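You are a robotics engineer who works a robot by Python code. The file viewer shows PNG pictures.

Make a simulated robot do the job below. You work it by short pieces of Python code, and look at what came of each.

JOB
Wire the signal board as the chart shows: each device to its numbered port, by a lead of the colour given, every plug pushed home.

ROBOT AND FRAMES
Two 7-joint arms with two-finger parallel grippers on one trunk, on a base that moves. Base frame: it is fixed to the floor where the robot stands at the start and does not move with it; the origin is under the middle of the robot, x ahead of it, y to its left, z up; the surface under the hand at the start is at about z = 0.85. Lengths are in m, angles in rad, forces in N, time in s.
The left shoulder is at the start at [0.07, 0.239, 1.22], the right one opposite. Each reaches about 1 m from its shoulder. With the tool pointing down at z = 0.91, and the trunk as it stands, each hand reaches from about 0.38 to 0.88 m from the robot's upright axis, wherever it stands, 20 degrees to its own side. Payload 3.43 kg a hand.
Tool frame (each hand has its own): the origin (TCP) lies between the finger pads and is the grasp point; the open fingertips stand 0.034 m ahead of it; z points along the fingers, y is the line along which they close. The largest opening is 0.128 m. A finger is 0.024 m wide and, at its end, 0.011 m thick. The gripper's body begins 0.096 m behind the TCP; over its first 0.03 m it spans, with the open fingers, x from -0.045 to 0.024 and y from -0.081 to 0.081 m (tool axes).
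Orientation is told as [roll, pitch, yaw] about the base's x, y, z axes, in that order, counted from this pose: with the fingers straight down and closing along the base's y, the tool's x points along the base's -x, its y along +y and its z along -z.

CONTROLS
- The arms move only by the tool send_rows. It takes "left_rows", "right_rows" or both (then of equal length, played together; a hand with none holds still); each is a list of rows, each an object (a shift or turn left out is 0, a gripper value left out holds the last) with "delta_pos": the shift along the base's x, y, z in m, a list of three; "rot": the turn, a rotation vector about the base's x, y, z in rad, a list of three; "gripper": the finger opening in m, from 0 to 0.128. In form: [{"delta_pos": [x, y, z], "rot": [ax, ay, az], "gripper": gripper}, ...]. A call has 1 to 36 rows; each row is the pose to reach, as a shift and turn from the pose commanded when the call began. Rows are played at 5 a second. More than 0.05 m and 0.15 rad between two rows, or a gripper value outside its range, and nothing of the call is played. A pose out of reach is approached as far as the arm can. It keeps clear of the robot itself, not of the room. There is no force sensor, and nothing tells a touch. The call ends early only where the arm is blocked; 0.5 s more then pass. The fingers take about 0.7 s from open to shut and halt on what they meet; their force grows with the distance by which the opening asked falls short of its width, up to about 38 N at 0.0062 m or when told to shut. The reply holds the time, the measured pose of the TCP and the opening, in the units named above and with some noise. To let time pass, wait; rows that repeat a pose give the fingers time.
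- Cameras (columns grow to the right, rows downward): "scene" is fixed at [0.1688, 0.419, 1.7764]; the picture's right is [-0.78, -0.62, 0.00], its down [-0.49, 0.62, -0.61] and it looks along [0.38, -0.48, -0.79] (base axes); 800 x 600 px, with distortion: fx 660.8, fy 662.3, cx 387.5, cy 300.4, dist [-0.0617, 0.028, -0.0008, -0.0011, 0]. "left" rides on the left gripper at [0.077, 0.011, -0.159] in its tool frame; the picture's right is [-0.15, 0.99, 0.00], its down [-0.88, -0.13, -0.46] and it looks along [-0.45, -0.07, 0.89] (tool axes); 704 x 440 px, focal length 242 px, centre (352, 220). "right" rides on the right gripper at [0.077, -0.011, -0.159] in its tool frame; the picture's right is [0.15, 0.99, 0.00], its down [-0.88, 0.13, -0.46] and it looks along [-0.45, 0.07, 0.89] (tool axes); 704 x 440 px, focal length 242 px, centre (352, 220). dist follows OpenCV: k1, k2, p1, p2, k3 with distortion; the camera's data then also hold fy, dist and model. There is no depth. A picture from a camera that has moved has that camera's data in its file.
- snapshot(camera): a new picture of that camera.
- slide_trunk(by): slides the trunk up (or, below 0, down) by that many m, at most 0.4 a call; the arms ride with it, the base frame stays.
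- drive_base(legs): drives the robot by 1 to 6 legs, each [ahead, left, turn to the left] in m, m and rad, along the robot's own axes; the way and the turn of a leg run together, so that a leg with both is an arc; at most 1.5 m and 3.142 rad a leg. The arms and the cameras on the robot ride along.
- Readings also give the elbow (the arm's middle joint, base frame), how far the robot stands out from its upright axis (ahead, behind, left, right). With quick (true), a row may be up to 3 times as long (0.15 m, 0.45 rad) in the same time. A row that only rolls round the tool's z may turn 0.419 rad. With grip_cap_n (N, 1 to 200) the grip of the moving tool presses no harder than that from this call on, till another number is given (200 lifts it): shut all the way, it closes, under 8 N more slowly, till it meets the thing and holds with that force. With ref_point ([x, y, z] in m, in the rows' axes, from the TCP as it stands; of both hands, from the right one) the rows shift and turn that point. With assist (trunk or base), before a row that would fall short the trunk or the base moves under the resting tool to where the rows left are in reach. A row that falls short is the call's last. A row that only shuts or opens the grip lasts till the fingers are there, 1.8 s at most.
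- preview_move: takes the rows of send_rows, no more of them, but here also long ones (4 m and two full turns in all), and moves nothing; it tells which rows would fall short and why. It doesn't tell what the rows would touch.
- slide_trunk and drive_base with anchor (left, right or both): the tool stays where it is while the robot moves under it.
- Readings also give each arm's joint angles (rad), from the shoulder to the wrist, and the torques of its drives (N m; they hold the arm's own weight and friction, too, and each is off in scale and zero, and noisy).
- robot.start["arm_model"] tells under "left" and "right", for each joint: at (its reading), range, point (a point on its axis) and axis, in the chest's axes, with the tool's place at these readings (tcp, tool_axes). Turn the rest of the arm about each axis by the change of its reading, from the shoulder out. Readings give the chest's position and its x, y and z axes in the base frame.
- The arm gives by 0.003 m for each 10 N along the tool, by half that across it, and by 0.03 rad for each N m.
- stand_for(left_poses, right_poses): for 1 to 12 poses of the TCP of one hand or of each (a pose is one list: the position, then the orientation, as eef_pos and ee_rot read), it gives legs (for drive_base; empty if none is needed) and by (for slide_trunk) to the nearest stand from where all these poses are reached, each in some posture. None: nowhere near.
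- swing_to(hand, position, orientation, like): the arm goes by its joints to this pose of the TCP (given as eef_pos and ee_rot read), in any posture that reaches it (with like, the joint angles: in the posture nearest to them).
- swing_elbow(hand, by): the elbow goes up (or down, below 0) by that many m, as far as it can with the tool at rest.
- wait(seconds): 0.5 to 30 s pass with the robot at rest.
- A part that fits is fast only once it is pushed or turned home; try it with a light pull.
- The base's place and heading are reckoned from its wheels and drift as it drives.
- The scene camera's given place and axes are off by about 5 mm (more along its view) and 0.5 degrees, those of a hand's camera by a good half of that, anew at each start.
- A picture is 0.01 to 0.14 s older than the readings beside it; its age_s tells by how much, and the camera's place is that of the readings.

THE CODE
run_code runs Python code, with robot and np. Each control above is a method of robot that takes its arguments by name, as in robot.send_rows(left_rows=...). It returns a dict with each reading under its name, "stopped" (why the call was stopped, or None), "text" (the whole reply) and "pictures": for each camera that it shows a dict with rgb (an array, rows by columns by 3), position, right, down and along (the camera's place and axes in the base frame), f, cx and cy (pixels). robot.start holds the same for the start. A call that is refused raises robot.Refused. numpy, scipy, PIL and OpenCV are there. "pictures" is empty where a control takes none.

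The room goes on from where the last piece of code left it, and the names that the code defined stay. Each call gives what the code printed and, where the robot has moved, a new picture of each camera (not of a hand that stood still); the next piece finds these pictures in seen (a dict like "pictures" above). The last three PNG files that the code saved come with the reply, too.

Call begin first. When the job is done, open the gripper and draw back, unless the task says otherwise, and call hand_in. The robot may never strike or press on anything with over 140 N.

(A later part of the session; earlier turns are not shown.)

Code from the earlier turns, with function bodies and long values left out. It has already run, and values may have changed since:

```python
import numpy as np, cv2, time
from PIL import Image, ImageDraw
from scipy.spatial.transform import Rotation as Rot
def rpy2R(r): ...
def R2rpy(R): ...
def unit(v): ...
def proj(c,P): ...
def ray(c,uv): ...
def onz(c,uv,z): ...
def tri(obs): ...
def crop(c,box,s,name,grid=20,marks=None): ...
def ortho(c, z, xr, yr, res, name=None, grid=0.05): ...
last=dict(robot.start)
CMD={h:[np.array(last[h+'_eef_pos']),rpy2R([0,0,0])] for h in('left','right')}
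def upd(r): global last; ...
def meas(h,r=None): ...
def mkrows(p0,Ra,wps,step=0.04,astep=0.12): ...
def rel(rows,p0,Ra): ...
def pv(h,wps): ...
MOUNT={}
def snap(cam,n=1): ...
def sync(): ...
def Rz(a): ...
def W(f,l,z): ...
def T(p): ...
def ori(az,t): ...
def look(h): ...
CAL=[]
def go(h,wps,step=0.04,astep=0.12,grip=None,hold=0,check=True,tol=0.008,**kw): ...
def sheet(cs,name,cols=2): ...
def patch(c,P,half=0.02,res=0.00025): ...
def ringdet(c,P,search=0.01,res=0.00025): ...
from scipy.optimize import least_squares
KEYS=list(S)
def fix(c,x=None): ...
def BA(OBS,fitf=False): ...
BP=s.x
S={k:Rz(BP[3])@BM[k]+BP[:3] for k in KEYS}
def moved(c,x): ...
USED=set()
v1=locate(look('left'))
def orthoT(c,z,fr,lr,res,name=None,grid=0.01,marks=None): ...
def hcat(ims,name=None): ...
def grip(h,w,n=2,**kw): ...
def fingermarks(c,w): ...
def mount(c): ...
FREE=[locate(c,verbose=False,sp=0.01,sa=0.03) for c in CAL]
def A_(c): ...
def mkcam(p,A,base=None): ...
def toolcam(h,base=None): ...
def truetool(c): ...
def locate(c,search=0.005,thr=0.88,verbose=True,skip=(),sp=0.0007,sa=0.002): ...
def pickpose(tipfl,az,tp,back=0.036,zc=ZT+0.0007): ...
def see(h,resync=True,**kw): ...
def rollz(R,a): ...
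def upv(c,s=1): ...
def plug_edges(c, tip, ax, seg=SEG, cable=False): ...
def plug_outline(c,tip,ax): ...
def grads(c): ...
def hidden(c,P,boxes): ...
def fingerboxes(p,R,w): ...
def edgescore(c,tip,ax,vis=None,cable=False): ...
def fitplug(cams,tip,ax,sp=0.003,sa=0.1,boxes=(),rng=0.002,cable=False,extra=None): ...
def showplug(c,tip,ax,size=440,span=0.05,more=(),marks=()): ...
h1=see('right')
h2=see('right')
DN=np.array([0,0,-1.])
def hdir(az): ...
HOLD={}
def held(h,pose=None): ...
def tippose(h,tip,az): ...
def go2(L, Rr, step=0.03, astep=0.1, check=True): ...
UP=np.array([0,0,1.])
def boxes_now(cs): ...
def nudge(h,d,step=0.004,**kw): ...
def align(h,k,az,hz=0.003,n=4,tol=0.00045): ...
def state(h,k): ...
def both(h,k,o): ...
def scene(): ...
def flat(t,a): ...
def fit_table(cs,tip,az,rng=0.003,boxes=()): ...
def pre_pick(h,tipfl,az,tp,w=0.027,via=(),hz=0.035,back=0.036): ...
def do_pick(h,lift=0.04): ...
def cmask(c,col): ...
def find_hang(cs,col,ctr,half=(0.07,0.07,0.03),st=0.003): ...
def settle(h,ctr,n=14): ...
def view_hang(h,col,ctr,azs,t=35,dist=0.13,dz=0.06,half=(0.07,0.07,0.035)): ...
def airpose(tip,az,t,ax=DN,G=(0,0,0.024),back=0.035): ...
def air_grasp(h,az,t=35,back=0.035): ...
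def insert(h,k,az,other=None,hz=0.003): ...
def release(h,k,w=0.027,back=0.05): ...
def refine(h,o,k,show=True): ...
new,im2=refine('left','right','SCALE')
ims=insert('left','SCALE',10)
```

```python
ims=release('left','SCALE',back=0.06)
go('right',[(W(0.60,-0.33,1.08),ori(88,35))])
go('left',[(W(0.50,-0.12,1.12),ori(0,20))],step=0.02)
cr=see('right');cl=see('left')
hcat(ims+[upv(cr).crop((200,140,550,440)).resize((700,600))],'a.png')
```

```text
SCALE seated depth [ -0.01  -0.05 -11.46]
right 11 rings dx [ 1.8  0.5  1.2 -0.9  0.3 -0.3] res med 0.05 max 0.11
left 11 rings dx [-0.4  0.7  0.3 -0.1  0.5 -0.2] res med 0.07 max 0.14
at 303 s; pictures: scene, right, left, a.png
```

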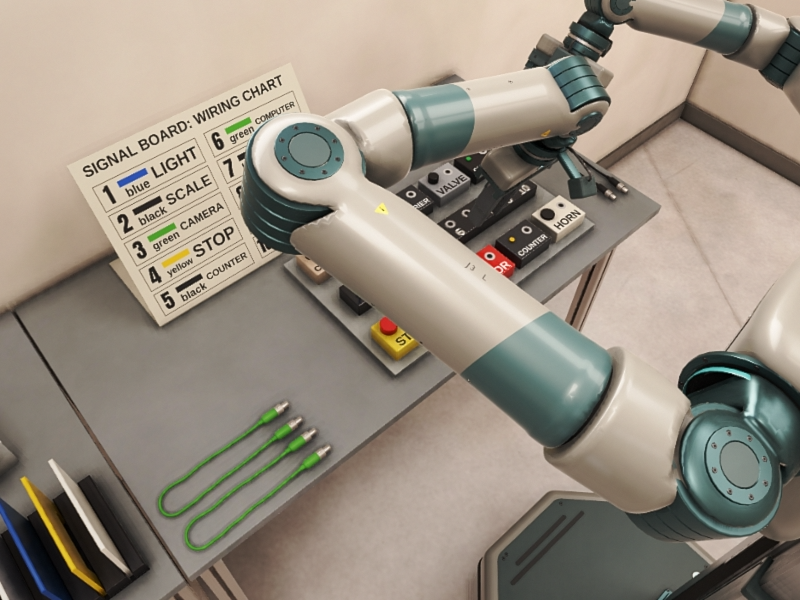

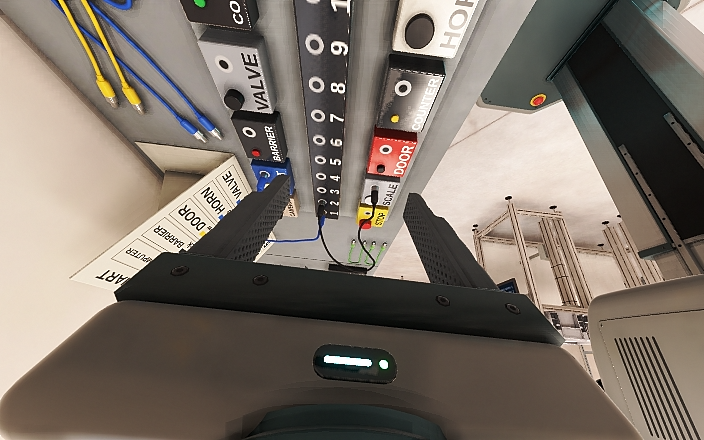

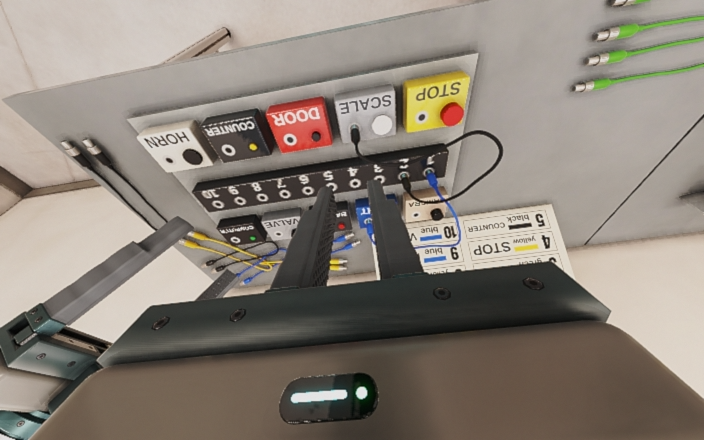

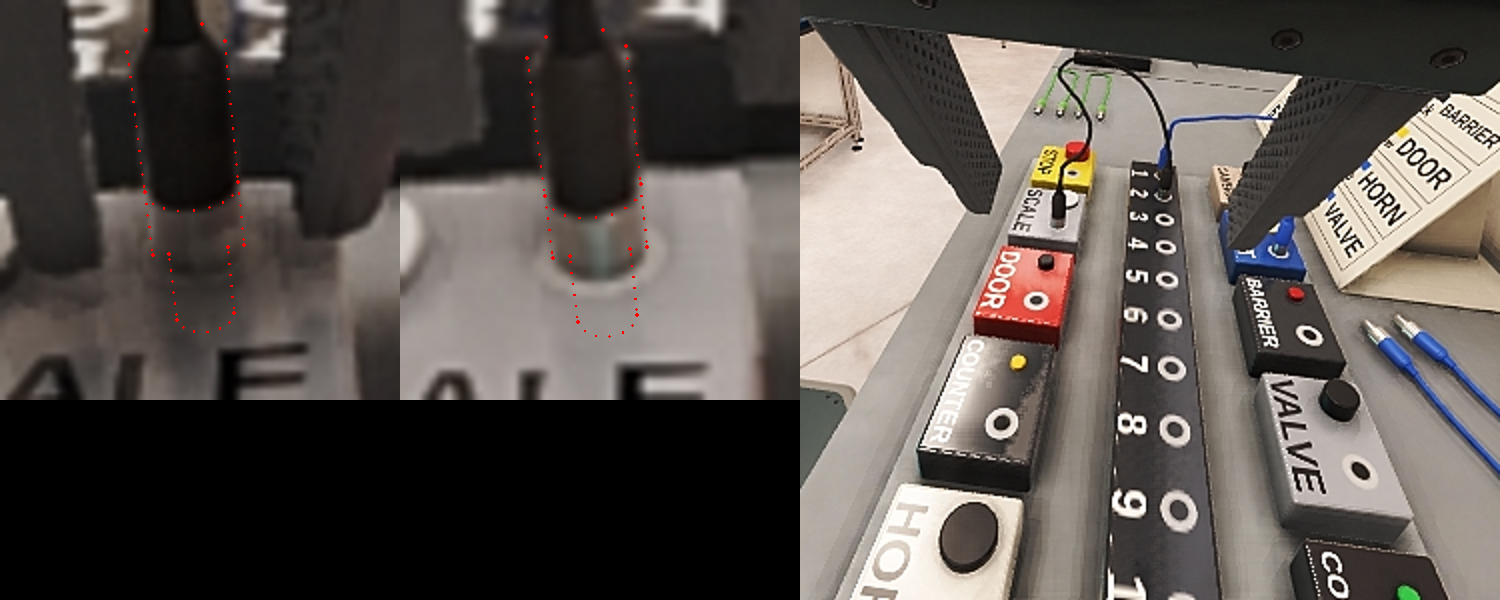

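```python
im=pre_pick('left',(0.561,0.225),-90,45,via=[(W(0.56,-0.05,1.18),ori(0,0)),(W(0.56,0.24,1.15),ori(50,-15)),(W(0.56,0.27,1.0),ori(90,-45))],hz=0.05)
im.save('a.png')
```

```text
plug [0.562  0.2279 0.8583] -88.66620727870095 69.02426858885131 rings 1 q [1.442, 1.236, -1.752, 1.461, -0.747, 1.19, -1.634] elbow [0.2352 0.4855 1.2065]
at 309 s; pictures: scene, left, a.png
```

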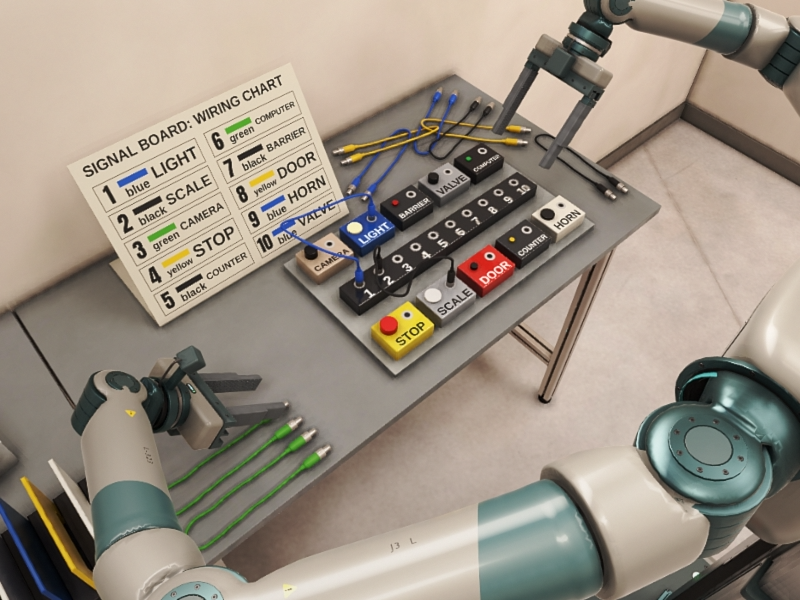

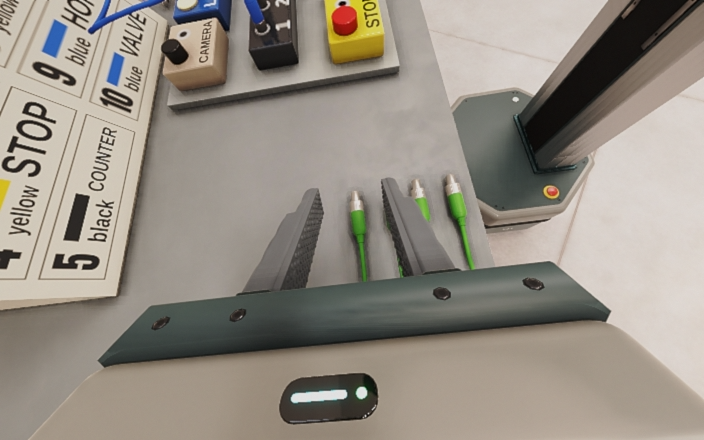

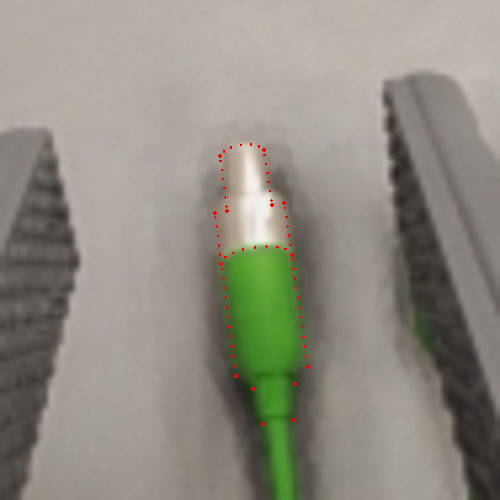

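```python
ims=do_pick('left')
Rp=CMD['left'][1]
go('left',[(W(0.58,0.28,1.08),Rp),(W(0.61,0.27,1.32),Rp),(W(0.64,0.22,1.42),ori(45,-10))],step=0.025,astep=0.08)
go('left',[(W(0.62,0.04,1.46),ori(-10,45))],step=0.02,astep=0.08)
print(last['left_joint angles'])
ims+=view_hang('right','green',W(0.68,0.04,1.07),(50,85))
hcat([i.resize((380,380)) for i in ims],'a.png')
```

```text
plug [0.5611 0.2266 0.8583] -89.96026837437532 67.91184637257999
width 0.0124 dz 0.4061339321705937 hold (array([ 0.0192, -0.    ,  0.0541]), array([0.7133, 0.    , 0.7009]))
width 0.0124
PREVIEW: left hand would fall short: row 3 (row 3: joint 3, 6 at its end (1 is at the shoulder); short by 0.007 m and 0.052 rad; another posture of the arm reaches the last pose; with assist the robot looks for a place from which the rows are in reach)
Traceback (most recent call last):
  File "code52", line 4, in <module>
    go('left',[(W(0.58,0.28,1.08),Rp),(W(0.61,0.27,1.32),Rp),(W(0.64,0.22,1.42),ori(45,-10))],step=0.025,astep=0.08)
    ~~^^^^^^^^^^^^^^^^^^^^^^^^^^^^^^^^^^^^^^^^^^^^^^^^^^^^^^^^^^^^^^^^^^^^^^^^^^^^^^^^^^^^^^^^^^^^^^^^^^^^^^^^^^^^^^
  File "code9", line 7, in go
    print('PREVIEW:',t);raise RuntimeError('preview')
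                        ^^^^^^^^^^^^^^^^^^^^^^^^^^^^^
RuntimeError: preview
at 316 s; pictures: scene, left
```

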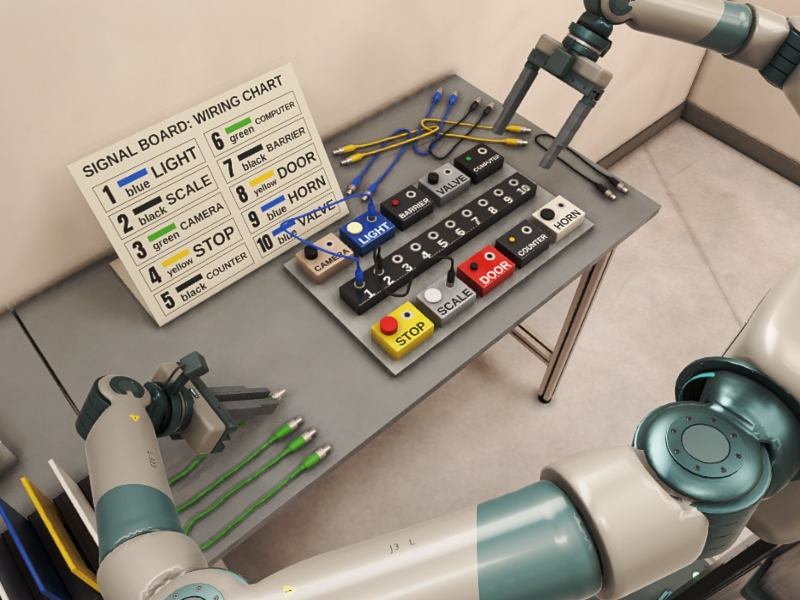

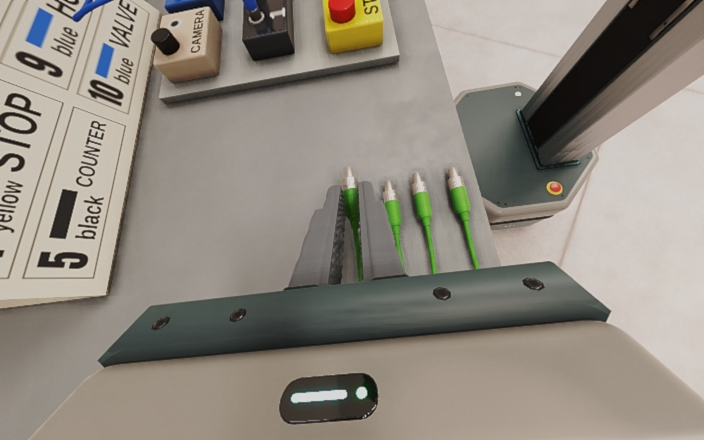

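```python
go('left',[(W(0.58,0.28,1.08),Rp),(W(0.62,0.27,1.30),Rp),(W(0.62,0.22,1.35),ori(45,-10))],step=0.025,astep=0.08)
go('left',[(W(0.60,0.2,1.39),ori(-10,45)),(W(0.60,0.16,1.46),ori(-10,45)),(W(0.62,0.04,1.46),ori(-10,45))],step=0.015,astep=0.08)
print(last['left_joint angles'])
ims+=view_hang('right','green',W(0.68,0.04,1.07),(50,85))
hcat([i.resize((380,380)) for i in ims],'a.png')
```

```text
[2.506, 0.688, -1.765, 1.733, -1.4, 1.354, -2.25]
settled after 7 7.1
settled after 2 11.9
hang [0.6912 0.04   1.0754] [-0.0344 -0.0118 -0.9993] score 1.0 189.1 rings [4, 3]
at 348 s; pictures: scene, right, left, a.png
```

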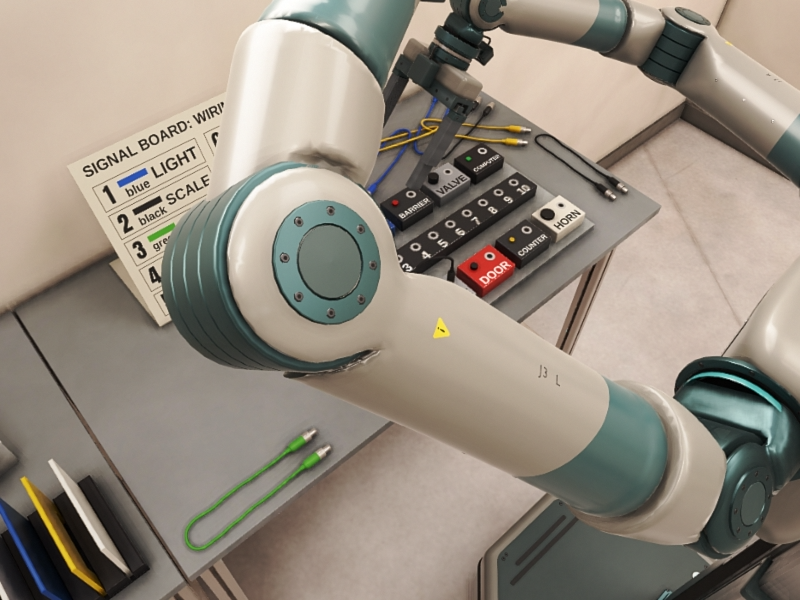

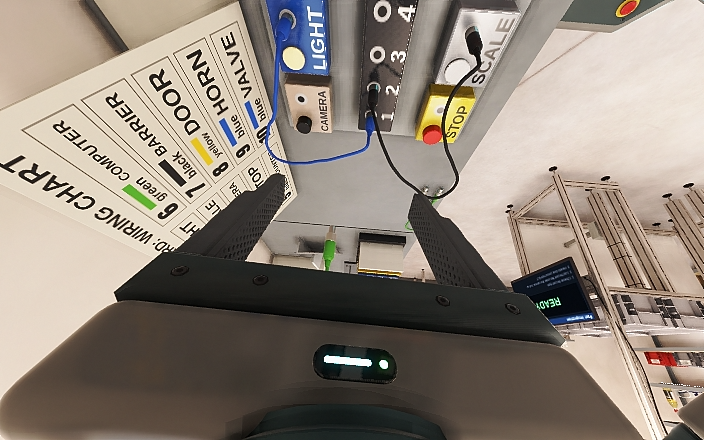

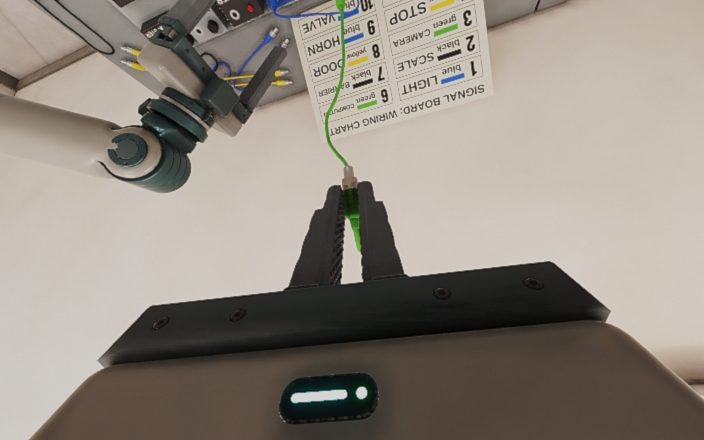

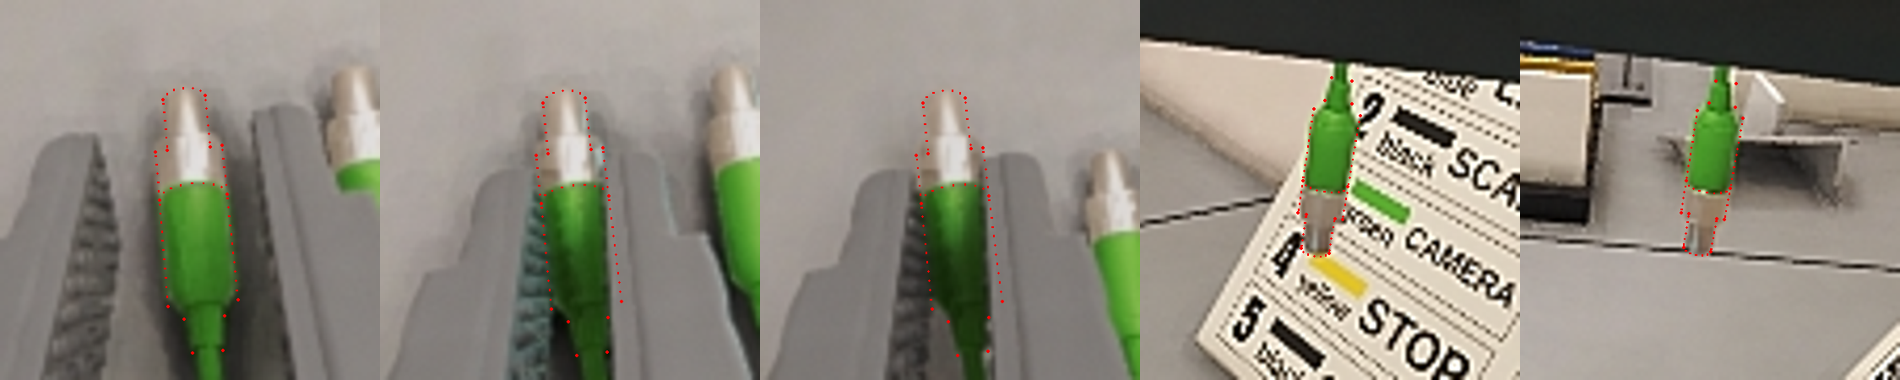

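```python
ims=air_grasp('right',80,30)
go('left',[(W(0.60,0.12,1.36),ori(-20,45))],step=0.02)
go2(tippose('left',W(0.63,0.15,1.14),-30),tippose('right',S['CAMERA']+UP*0.13,55),step=0.02)
go2(tippose('left',W(0.65,0.13,1.06),-35),tippose('right',S['CAMERA']+UP*0.025,55),step=0.015)
new,im2=refine('right','left','CAMERA');hcat(ims+im2,'a.png');print(HOLD['right'])
```

```text
plug [0.6917 0.0405 1.0754] [-0.0076  0.0073 -0.9999] single-view shift [ 0.0018  0.4109 -0.1549] in tool [0.0165 0.0002 0.0547] [0.494  0.005  0.8694]
width 0.0121
refine [-0.8074 -0.1081 -0.5799] [-0.0007 -0.0077 -1.    ] rings 2 6 hold (array([0.0173, 0.0006, 0.0549]), array([ 0.5003, -0.    ,  0.8658]))
(array([0.0165, 0.    , 0.0547]), array([0.494 , 0.    , 0.8694]))
at 362 s; pictures: scene, right, left, a.png
```

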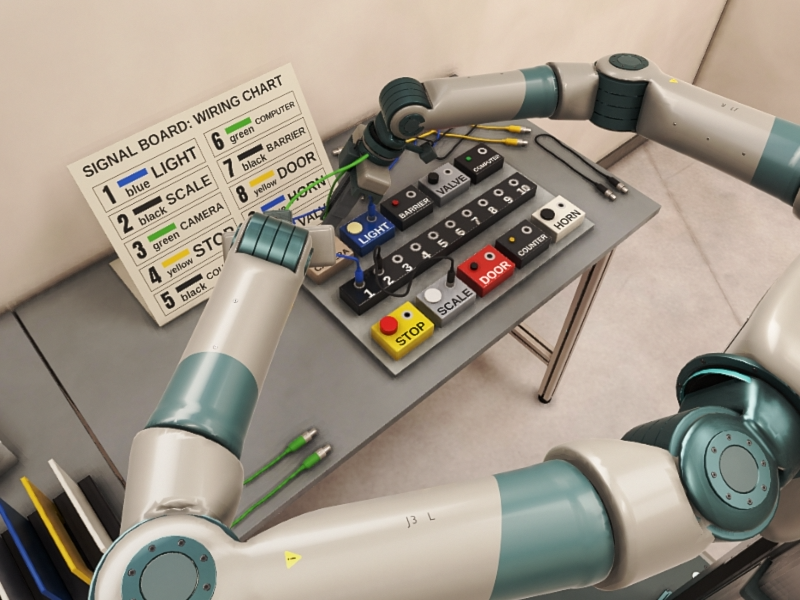

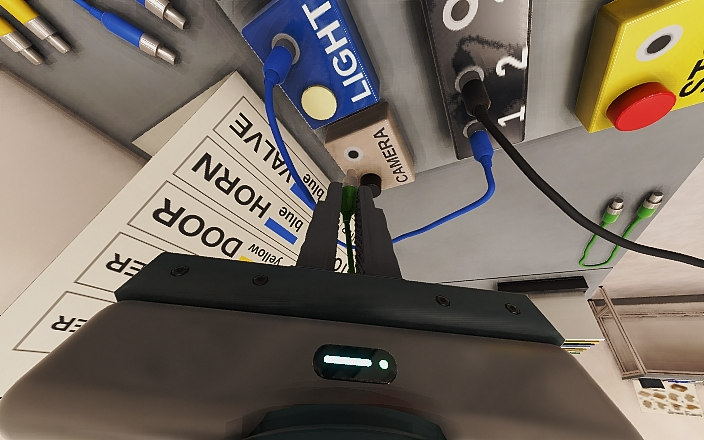

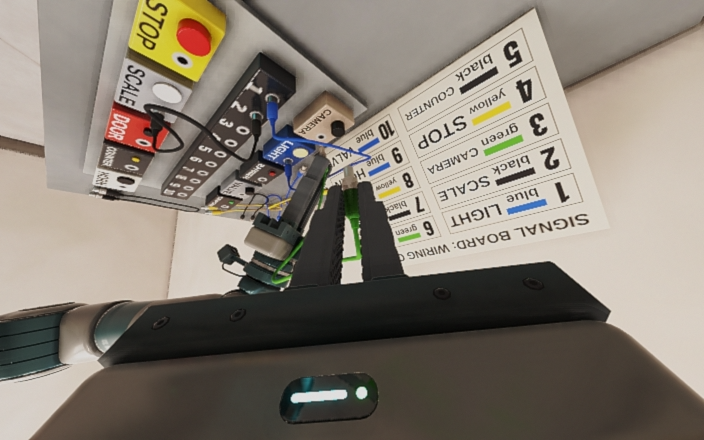

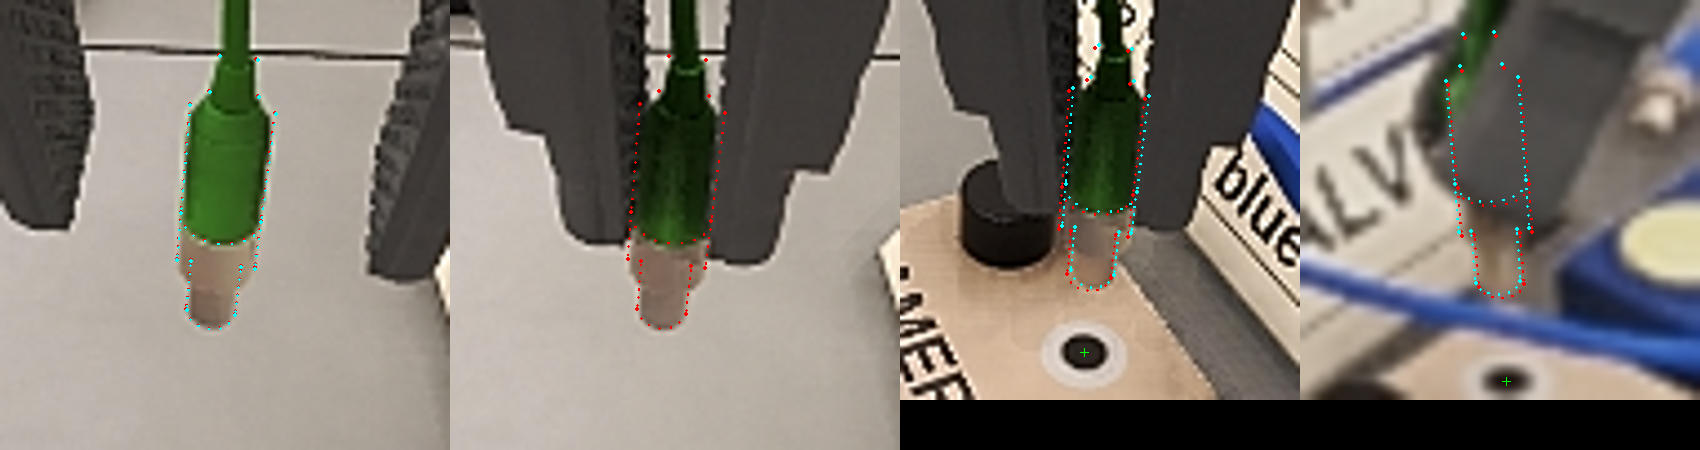

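```python
LMP={}
RB=Rz(BP[3])
for i in range(1,11): LMP['d%d'%i]=S[str(i)]+RB@[-0.026,0,0]
for k in KEYS[10:]:
    for j,dl in enumerate((0.040,0.020,0.0)): LMP[k+str(j)]=S[k]+RB@[-0.034,dl,0]
HL=0.0105;RES=0.00035
def gray(im): return im.astype(np.float32).mean(2)
def ncc(a,b):
    a=a-a.mean();b=b-b.mean();return float((a*b).sum()/np.sqrt((a*a).sum()*(b*b).sum()+1e-6))
REFV=[locate(c,verbose=False) for c in CAL] if not USED else FREE
LM={}
for k,P in LMP.items():
    ps=[]
    for c in REFV:
        d=P-c['position'];u=proj(c,P)
        if len(c['ob'])<8 or d@c['along']<0.05 or np.linalg.norm(d)>0.42 or not(20<u[0]<684 and 20<u[1]<260): continue
        ps.append(gray(patch(c,P,HL,RES)[0]))
    M=np.array([[ncc(a,b) for a in ps] for b in ps]);i=(M>0.8).sum(1).argmax()
    good=[(p-p.mean())/p.std() for p,m in zip(ps,M[i]) if m>0.8]
    if len(good)>=3: LM[k]=np.mean(good,0).astype(np.float32)
print(len(LM),len(LMP))
def lmdet(c,k,search=0.004):
    P=LMP[k];d=P-c['position']
    if d@c['along']<0.04 or abs(d[2])/np.linalg.norm(d)<0.25: return None
    uv=proj(c,P)
    if not(15<uv[0]<689 and 15<uv[1]<300): return None
    im,g=patch(c,P,HL+search,RES);tp=LM[k];n=tp.shape[0]//2
    m=cv2.matchTemplate(gray(im),tp,cv2.TM_CCOEFF_NORMED);i,j=np.unravel_index(m.argmax(),m.shape)
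    if i in(0,m.shape[0]-1) or j in(0,m.shape[1]-1): return None
    di=0.5*(m[i-1,j]-m[i+1,j])/(m[i-1,j]-2*m[i,j]+m[i+1,j]);dj=0.5*(m[i,j-1]-m[i,j+1])/(m[i,j-1]-2*m[i,j]+m[i,j+1])
    Q=P+np.array([g[0]+(i+di+n)*RES,g[0]+(j+dj+n)*RES,0])
    return proj(c,Q),float(m[i,j]),Q
def locate(c,search=0.005,thr=0.88,verbose=True,skip=(),sp=0.0007,sa=0.002):
    c=fix(c);ob=[]
    if c['cam']!='scene' and 'tool' in c:
        pm,Rm=MOUNT[c['cam']];p,R=c['tool']
        A=Rot.from_matrix([R@Rm,A_(c)]).mean().as_matrix()
        c=mkcam(0.6*(p+R@pm)+0.4*c['position'],A,c)
    for k,P in S.items():
        if k in USED or k in skip or np.linalg.norm(P-c['position'])>0.55: continue
        d=ringdet(c,P,search)
        if d and d[1]>thr: ob.append((k,d[0],P,0.15))
    for k in LM:
        if np.linalg.norm(LMP[k]-c['position'])>0.42: continue
        d=lmdet(c,k,search)
        if d and d[1]>0.86: ob.append((k,d[0],LMP[k],0.25))
    c['ob']=ob;c['dx']=np.zeros(6)
    if not ob:
        if verbose: print('no rings')
        return c
    for it in range(6):
        P=np.array([o[2] for o in ob]);U=np.array([o[1] for o in ob]);sg=np.array([o[3] for o in ob])[:,None]
        f=lambda x:np.r_[((np.atleast_2d(proj(moved(c,x),P))-U)/sg).ravel(),x[:3]/sa,x[3:]/sp]
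        s=least_squares(f,np.zeros(6),loss='soft_l1',f_scale=2,x_scale=0.001)
        e=np.linalg.norm(s.fun[:-6].reshape(-1,2),axis=1)
        if e.max()<3.2 or len(ob)<3: break
        ob=[o for o,ee in zip(ob,e) if ee<e.max()]
    d=moved(c,s.x);d['dx']=s.x;d['ob']=ob
    if verbose: print(c['cam'],len(ob),'marks dx',np.round(s.x*1000,1),'res med %.2f max %.2f'%(np.median(e),e.max()))
    return d
for c in(h1,h2,v1,cl,cr): 
    d=locate(c);print(np.round((d['position']-c['position'])*1000,2))
new,im2=refine('right','left','CAMERA')
Image.fromarray(np.clip(np.vstack([np.hstack(list(LM.values())[i:i+10]) for i in range(0,len(LM)-9,10)])*50+128,0,255).astype(np.uint8)).save('a.png')
```

```text
39 40
right 22 marks dx [ 3.3 -0.6  0.8  0.3  0.2  0.5] res med 0.41 max 1.27
[ 0.04  0.   -0.04]
right 23 marks dx [ 1.2 -0.8 -0.6 -0.3  0.2  0.1] res med 0.46 max 0.86
[ 0.14  0.01 -0.1 ]
left 6 marks dx [-1.5 -2.6 -1.7  0.1 -0.3 -1.4] res med 1.52 max 2.23
[-0.11  0.24 -0.17]
left 17 marks dx [-0.4  0.8  0.2  0.   0.5 -0.3] res med 0.34 max 1.09
[ 0.1  -0.05 -0.06]
right 20 marks dx [ 1.7  0.1  1.  -1.   0.4 -0.3] res med 0.71 max 1.32
[-0.14  0.16 -0.05]
refine [-0.6637  0.1572 -0.8642] [ 0.001  -0.0069 -1.    ] rings 9 11 hold (array([0.0171, 0.0006, 0.0553]), array([ 0.5014, -0.    ,  0.8652]))
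at 363 s; pictures: scene, a.png
```

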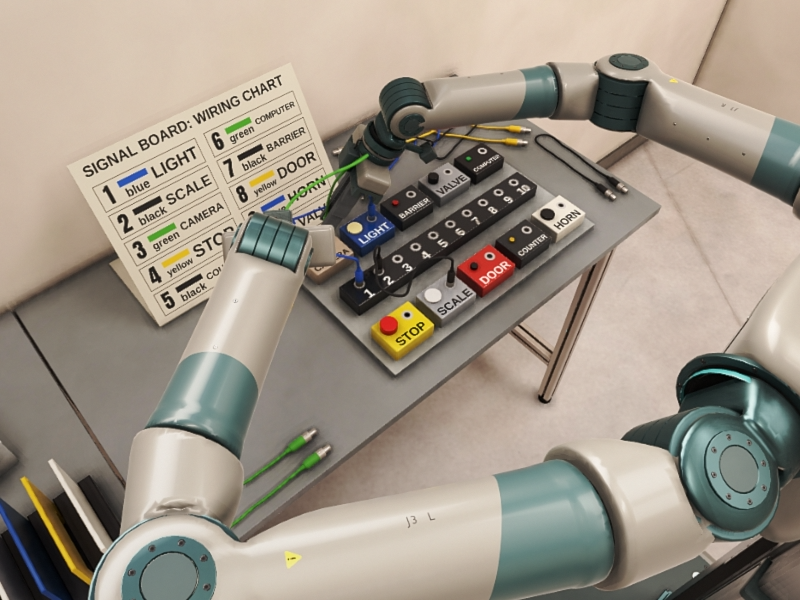

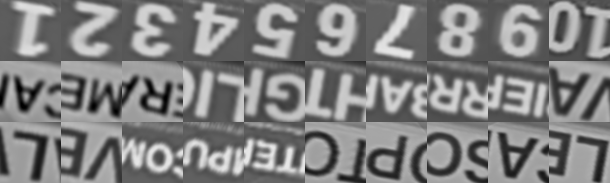

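```python
def blend(h,new,w=0.5):
    HOLD[h]=((HOLD[h][0]*(1-w)+new[0]*w)*[1,0.5,1],unit(HOLD[h][1]*(1-w)+new[1]*w))
blend('right',new)
ims=insert('right','CAMERA',60);hcat(ims,'a.png')
```

```text
align 9 [ 0.64 -0.39  3.39]
align 8 [-0.52 -0.19  3.08]
align 9 [0.47 0.13 3.69]
align 9 [-0.29  0.23  2.32]
9 rings; tip [-0.45 -0.14 -2.5 ] cmd [-0.29  0.23 -4.5 ] read [-1.7 -1.2 -2.3] w 0.0121
NOT ENTERED
Traceback (most recent call last):
  File "code56", line 5, in <module>
    ims=insert('right','CAMERA',60);hcat(ims,'a.png')
  File "code46", line 8, in insert
    print('NOT ENTERED');nudge(h,[0,0,0.006],step=0.003);hcat(ims,'a.png');raise RuntimeError('miss')
                                                                           ^^^^^^^^^^^^^^^^^^^^^^^^^^
RuntimeError: miss
at 370 s; pictures: scene, right, a.png
```

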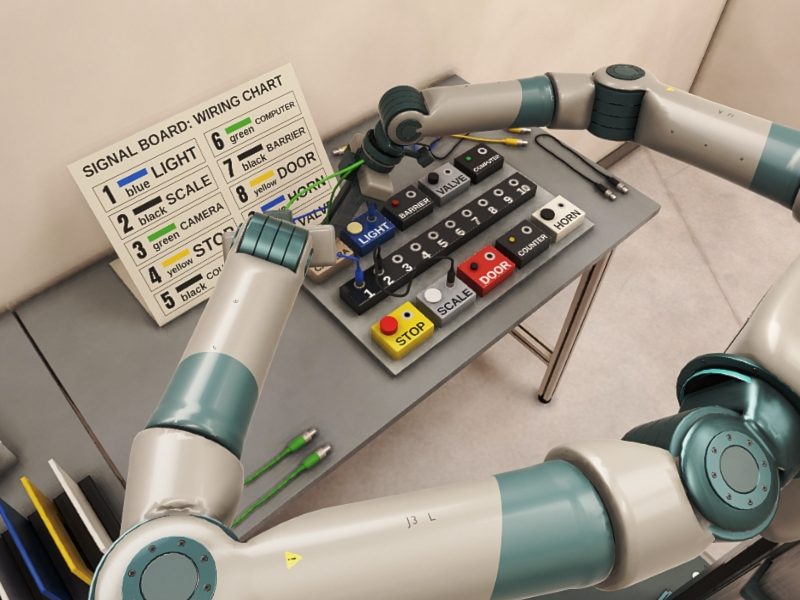

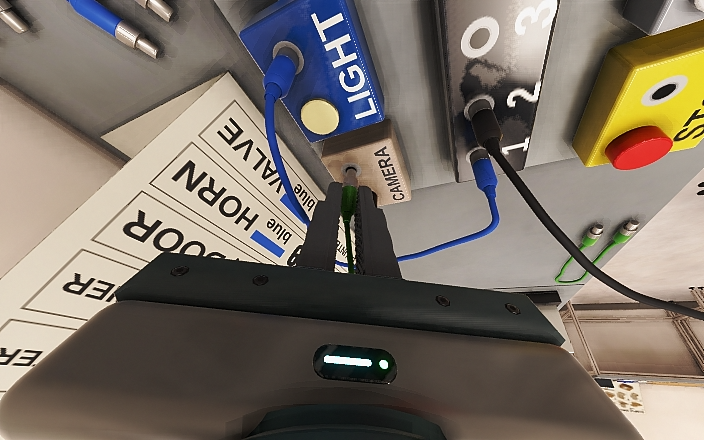

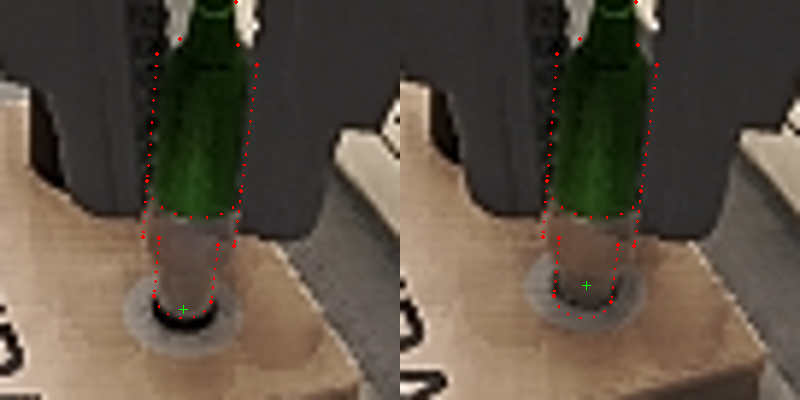

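```python
def align(h,k,az,hz=0.003,n=4,tol=0.00055):
    go(h,[tippose(h,S[k]+UP*hz,az)],step=0.008)
    for i in range(n):
        c=see(h,False,verbose=False,skip=(k,));e=held(h,truetool(c))[0]-S[k]-UP*hz
        print('align',len(c['ob']),np.round(T(e)*1000,2))
        if np.hypot(e[0],e[1])<tol or i==n-1: break
        nudge(h,-e*0.8)
    CMD[h]=list(truetool(c))
    return c
def insert(h,k,az,other=None,hz=0.003):
    c=align(h,k,az,hz)
    ims=[showplug(c,*held(h),400,0.03,marks=[S[k]])]
    nudge(h,[0,0,-0.0055-(held(h)[0]-S[k])[2]],step=0.002)
    c,t,a=state(h,k);ims.append(showplug(c,t,a,400,0.03,marks=[S[k]]))
    if (t-S[k])[2]>-0.0019:
        print('NOT ENTERED');nudge(h,[0,0,0.007],step=0.003);hcat(ims,'a.png');raise RuntimeError('miss')
    nudge(h,[0,0,-0.016-(held(h)[0]-S[k])[2]],step=0.002,tol=0.014)
    c,t,a=state(h,k);d=(t-S[k])[2];ims.append(showplug(c,t,a,400,0.03,marks=[S[k]]))
    for i in range(3):
        nudge(h,[0,0,-0.0018],step=0.001,tol=0.014)
        c,t,a=state(h,k);d2=(t-S[k])[2]
        if d2<-0.0108 and abs(d2-d)<0.0003: break
        d=d2
    ims.append(showplug(c,t,a,400,0.03,marks=[S[k]]))
    print('torque',last[h+'_joint torques'])
    return ims
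see('right')
ims=insert('right','CAMERA',60);hcat(ims,'a.png')
```

```text
right 9 marks dx [ 0.9 -4.2 -2.3 -0.4 -0.3 -0.4] res med 1.05 max 2.47
align 8 [ 0.2  -0.76 -0.11]
align 8 [ 0.06  0.24 -0.5 ]
8 rings; tip [-0.43 -0.05 -3.35] cmd [ 0.06  0.24 -5.5 ] read [-0.9 -1.8 -3.5] w 0.0121
10 rings; tip [ -0.4   -0.15 -11.23] cmd [  0.06   0.24 -16.  ] read [ -1.2  -1.6 -11.4] w 0.0121
10 rings; tip [ -0.4   -0.16 -11.23] cmd [  0.06   0.24 -17.8 ] read [ -1.1  -1.5 -11.4] w 0.0121
torque [23.93, -1.14, 5.0, 0.15, -0.3, -0.07, -0.21]
at 378 s; pictures: scene, right, a.png
```

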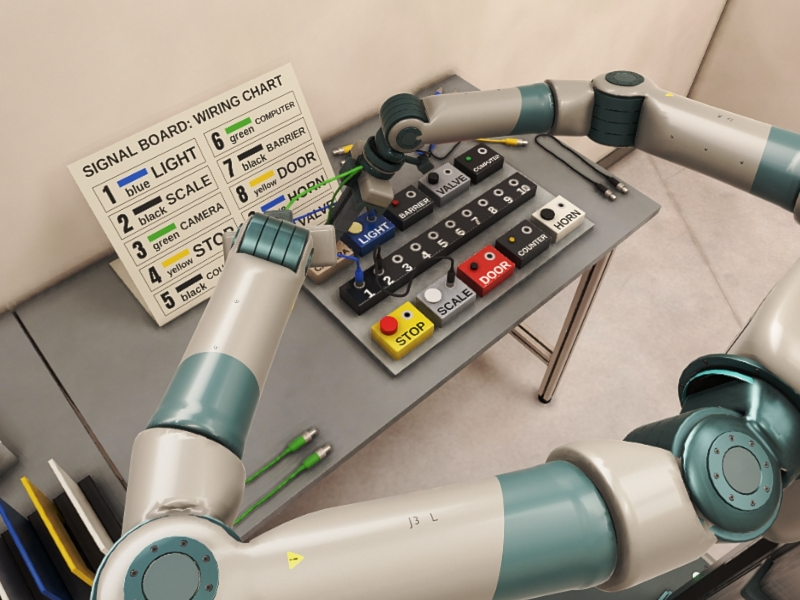

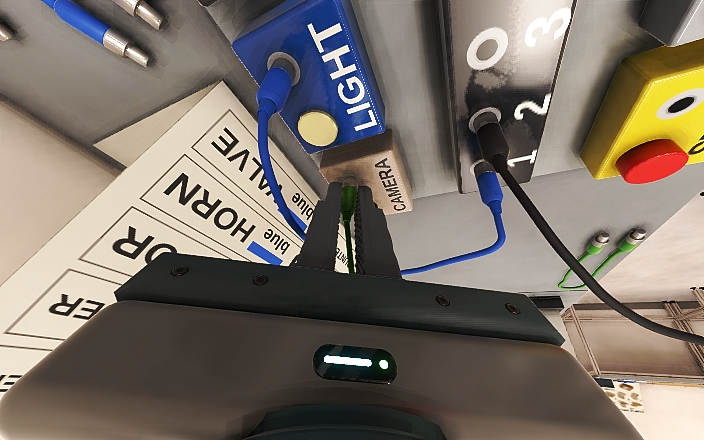

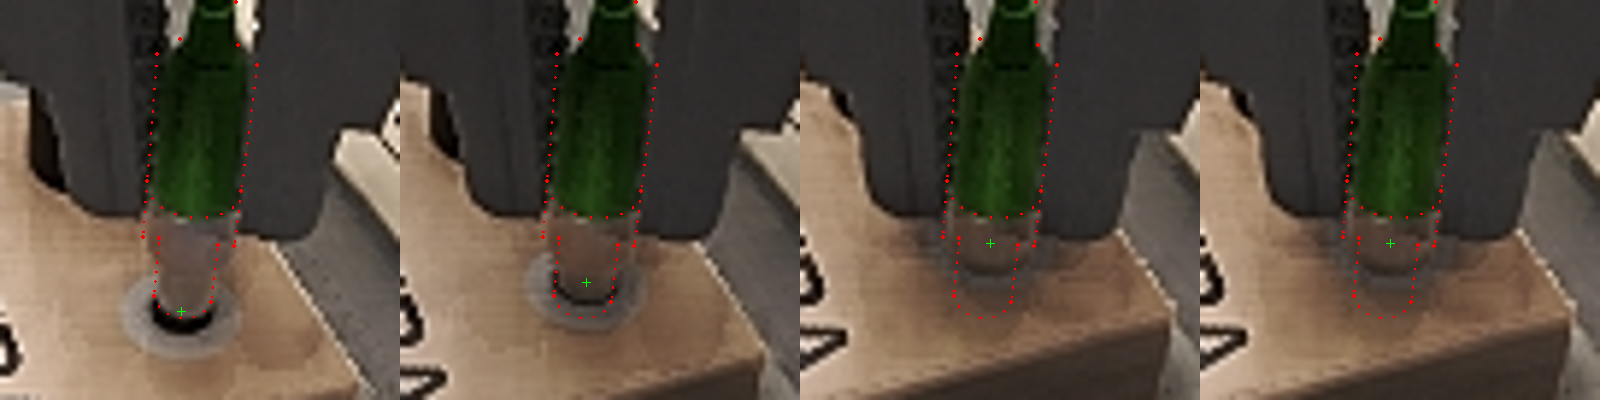

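```python
nudge('right',[0,0,-0.0015],step=0.001,tol=0.014);c,t,a=state('right','CAMERA');print(last['right_joint torques'])
nudge('right',[0,0,0.001],tol=0.014);c,t,a=state('right','CAMERA');print(last['right_joint torques'])
ims=release('right','CAMERA',back=0.05)
cl=see('left');ims.append(showplug(cl,S['CAMERA']+DN*0.012,DN,400,0.03));hcat(ims,'a.png')
```

```text
10 rings; tip [ -0.4   -0.11 -11.25] cmd [  0.06   0.24 -19.3 ] read [ -1.1  -1.6 -11.5] w 0.0121
[21.5, -1.06, 3.54, 0.11, -0.39, -0.4, -0.15]
10 rings; tip [ -0.39  -0.14 -11.25] cmd [  0.06   0.24 -18.3 ] read [ -1.2  -1.7 -11.5] w 0.0121
[22.7, -0.93, 4.36, 0.36, -0.4, -0.39, -0.14]
CAMERA seated depth [ -0.07   0.08 -11.51]
left 10 marks dx [-1.  -0.1  1.2  0.   0.1  0.9] res med 0.52 max 0.89
at 384 s; pictures: scene, right, a.png
```

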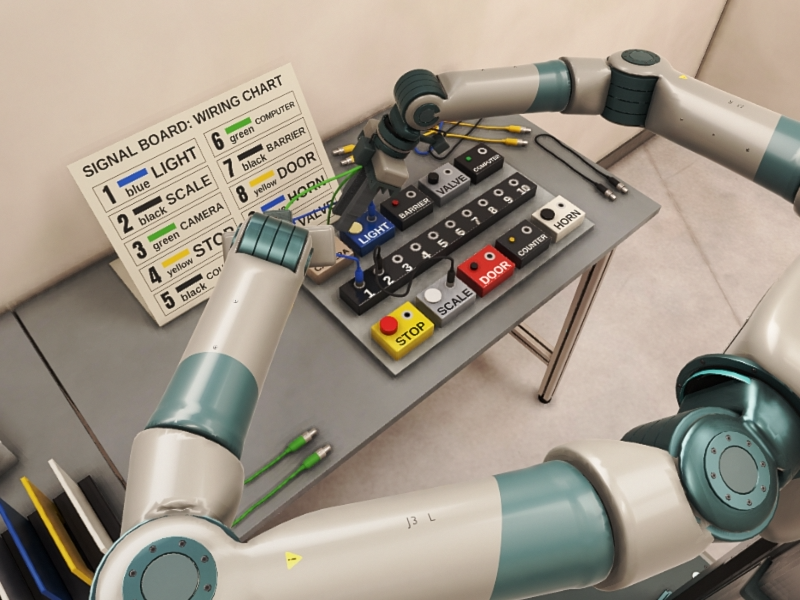

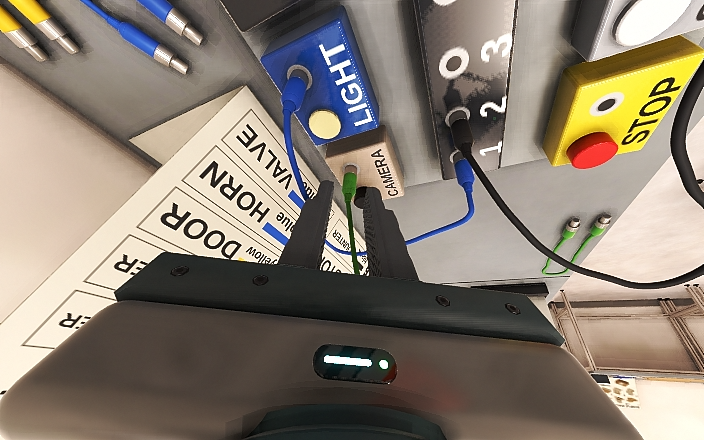

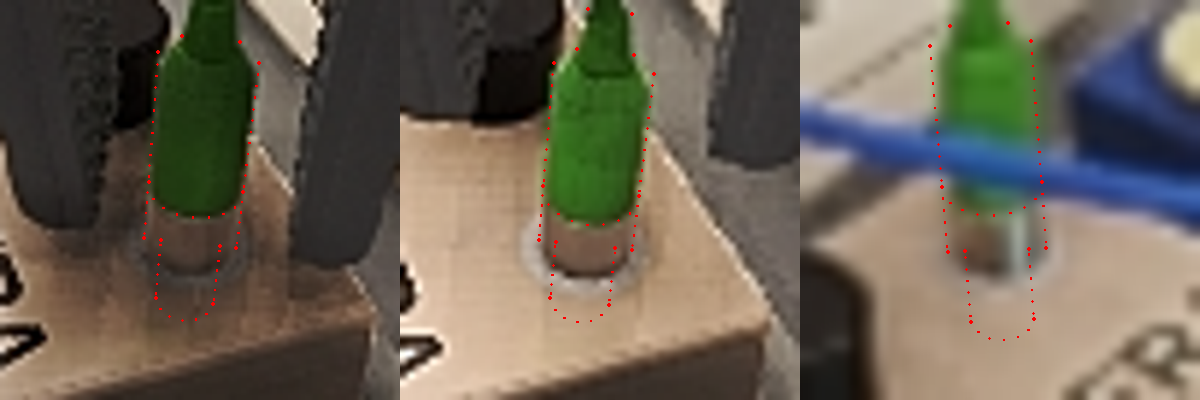

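```python
p,R=CMD['right'];go('right',[(p-R[:,2]*0.07,R),(W(0.68,-0.24,1.06),ori(75,35)),(W(0.68,-0.28,1.03),ori(88,50))],step=0.02)
grip('right',0.12)
cr=see('right');cl=see('left');cs=scene()
hcat([upv(cr,2).crop((400,200,1100,880)),crop(cs,(220,130,480,340),3.2,None,0)],'a.png')
```

```text
right 23 marks dx [ 2.2 -1.5 -1.  -0.3  0.1 -0.4] res med 0.63 max 1.95
left 10 marks dx [-1.   1.5  0.6 -0.8 -0.5  0.6] res med 0.56 max 0.87
at 390 s; pictures: scene, right, a.png
```

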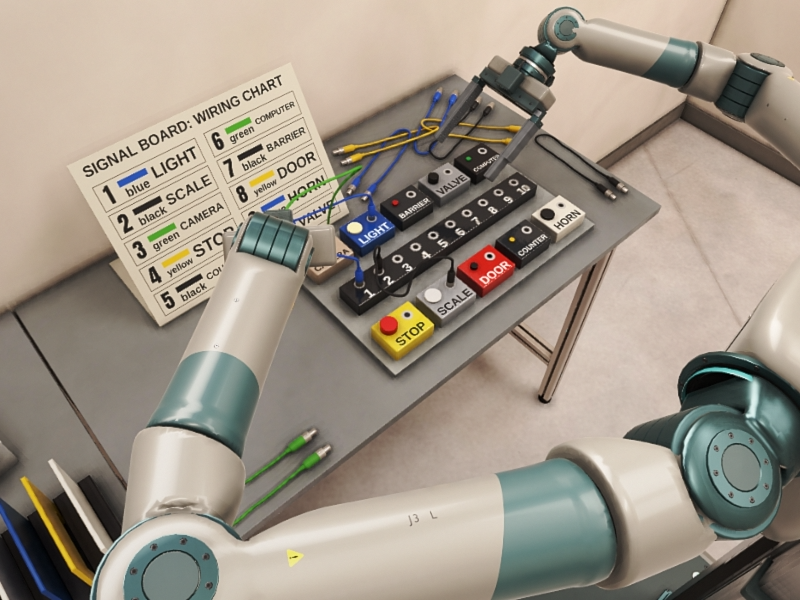

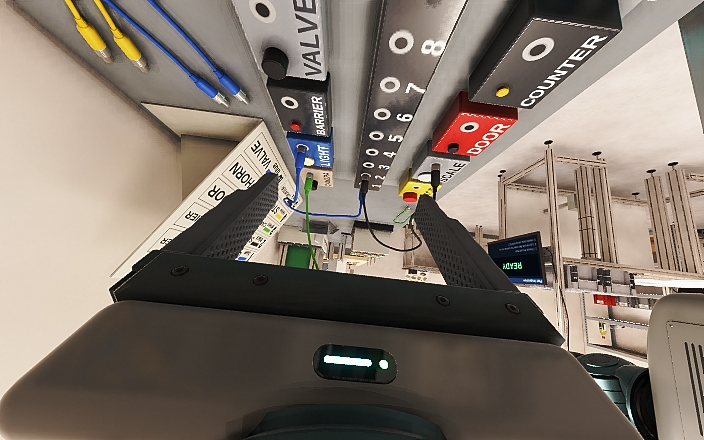

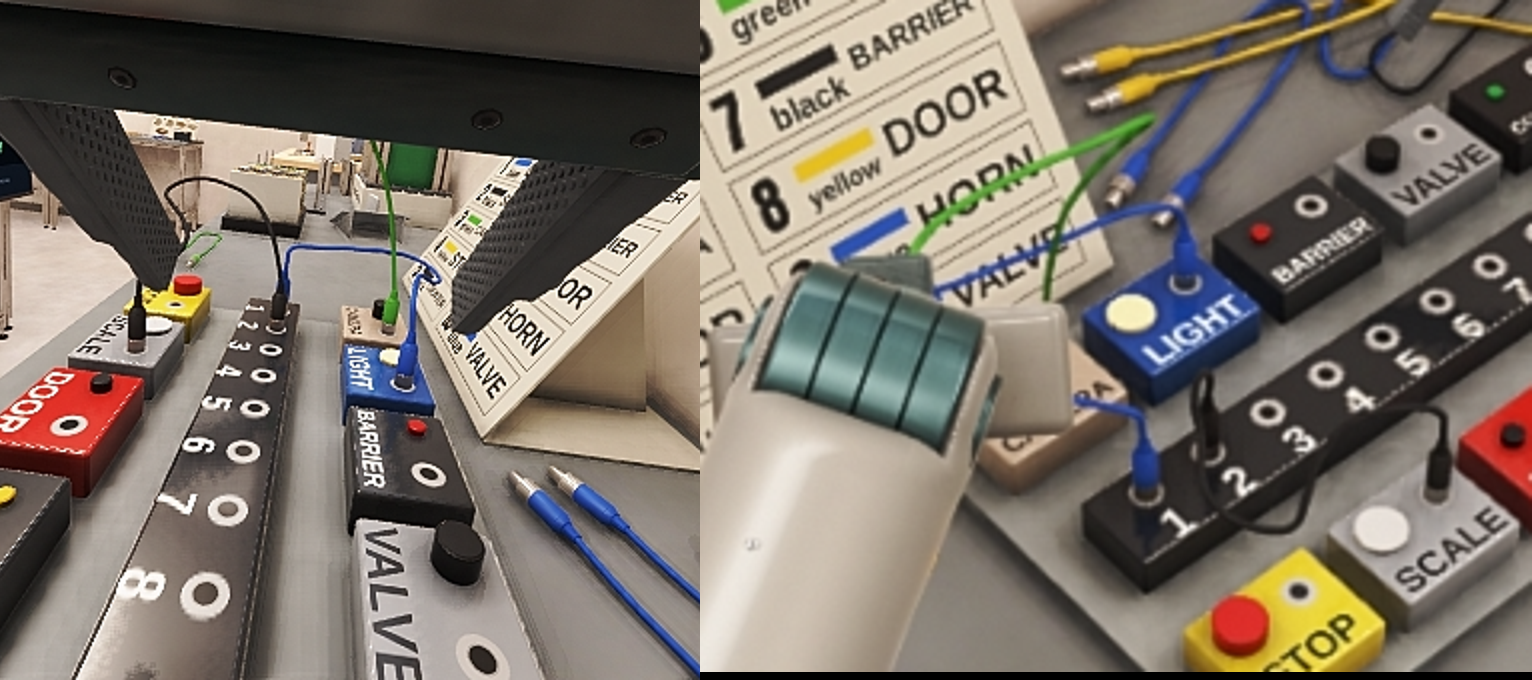

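```python
go('right',[(W(0.68,-0.33,1.06),ori(88,55))],step=0.02)
go('left',[tippose('left',W(0.64,0.09,1.14),-25),tippose('left',W(0.63,-0.11,1.13),15)],step=0.02,astep=0.06)
ims=[upv(look('right'),1.5).crop((300,150,800,660))]
go('left',[tippose('left',W(0.65,-0.10,1.03),20)],step=0.015)
ims.append(upv(look('right'),1.5).crop((300,150,800,660)))
go('left',[tippose('left',S['3']+UP*0.06,20)],step=0.015)
ims.append(upv(look('right'),1.5).crop((300,150,800,660)))
hcat(ims,'a.png')
```

```text
at 401 s; pictures: scene, right, left, a.png
```

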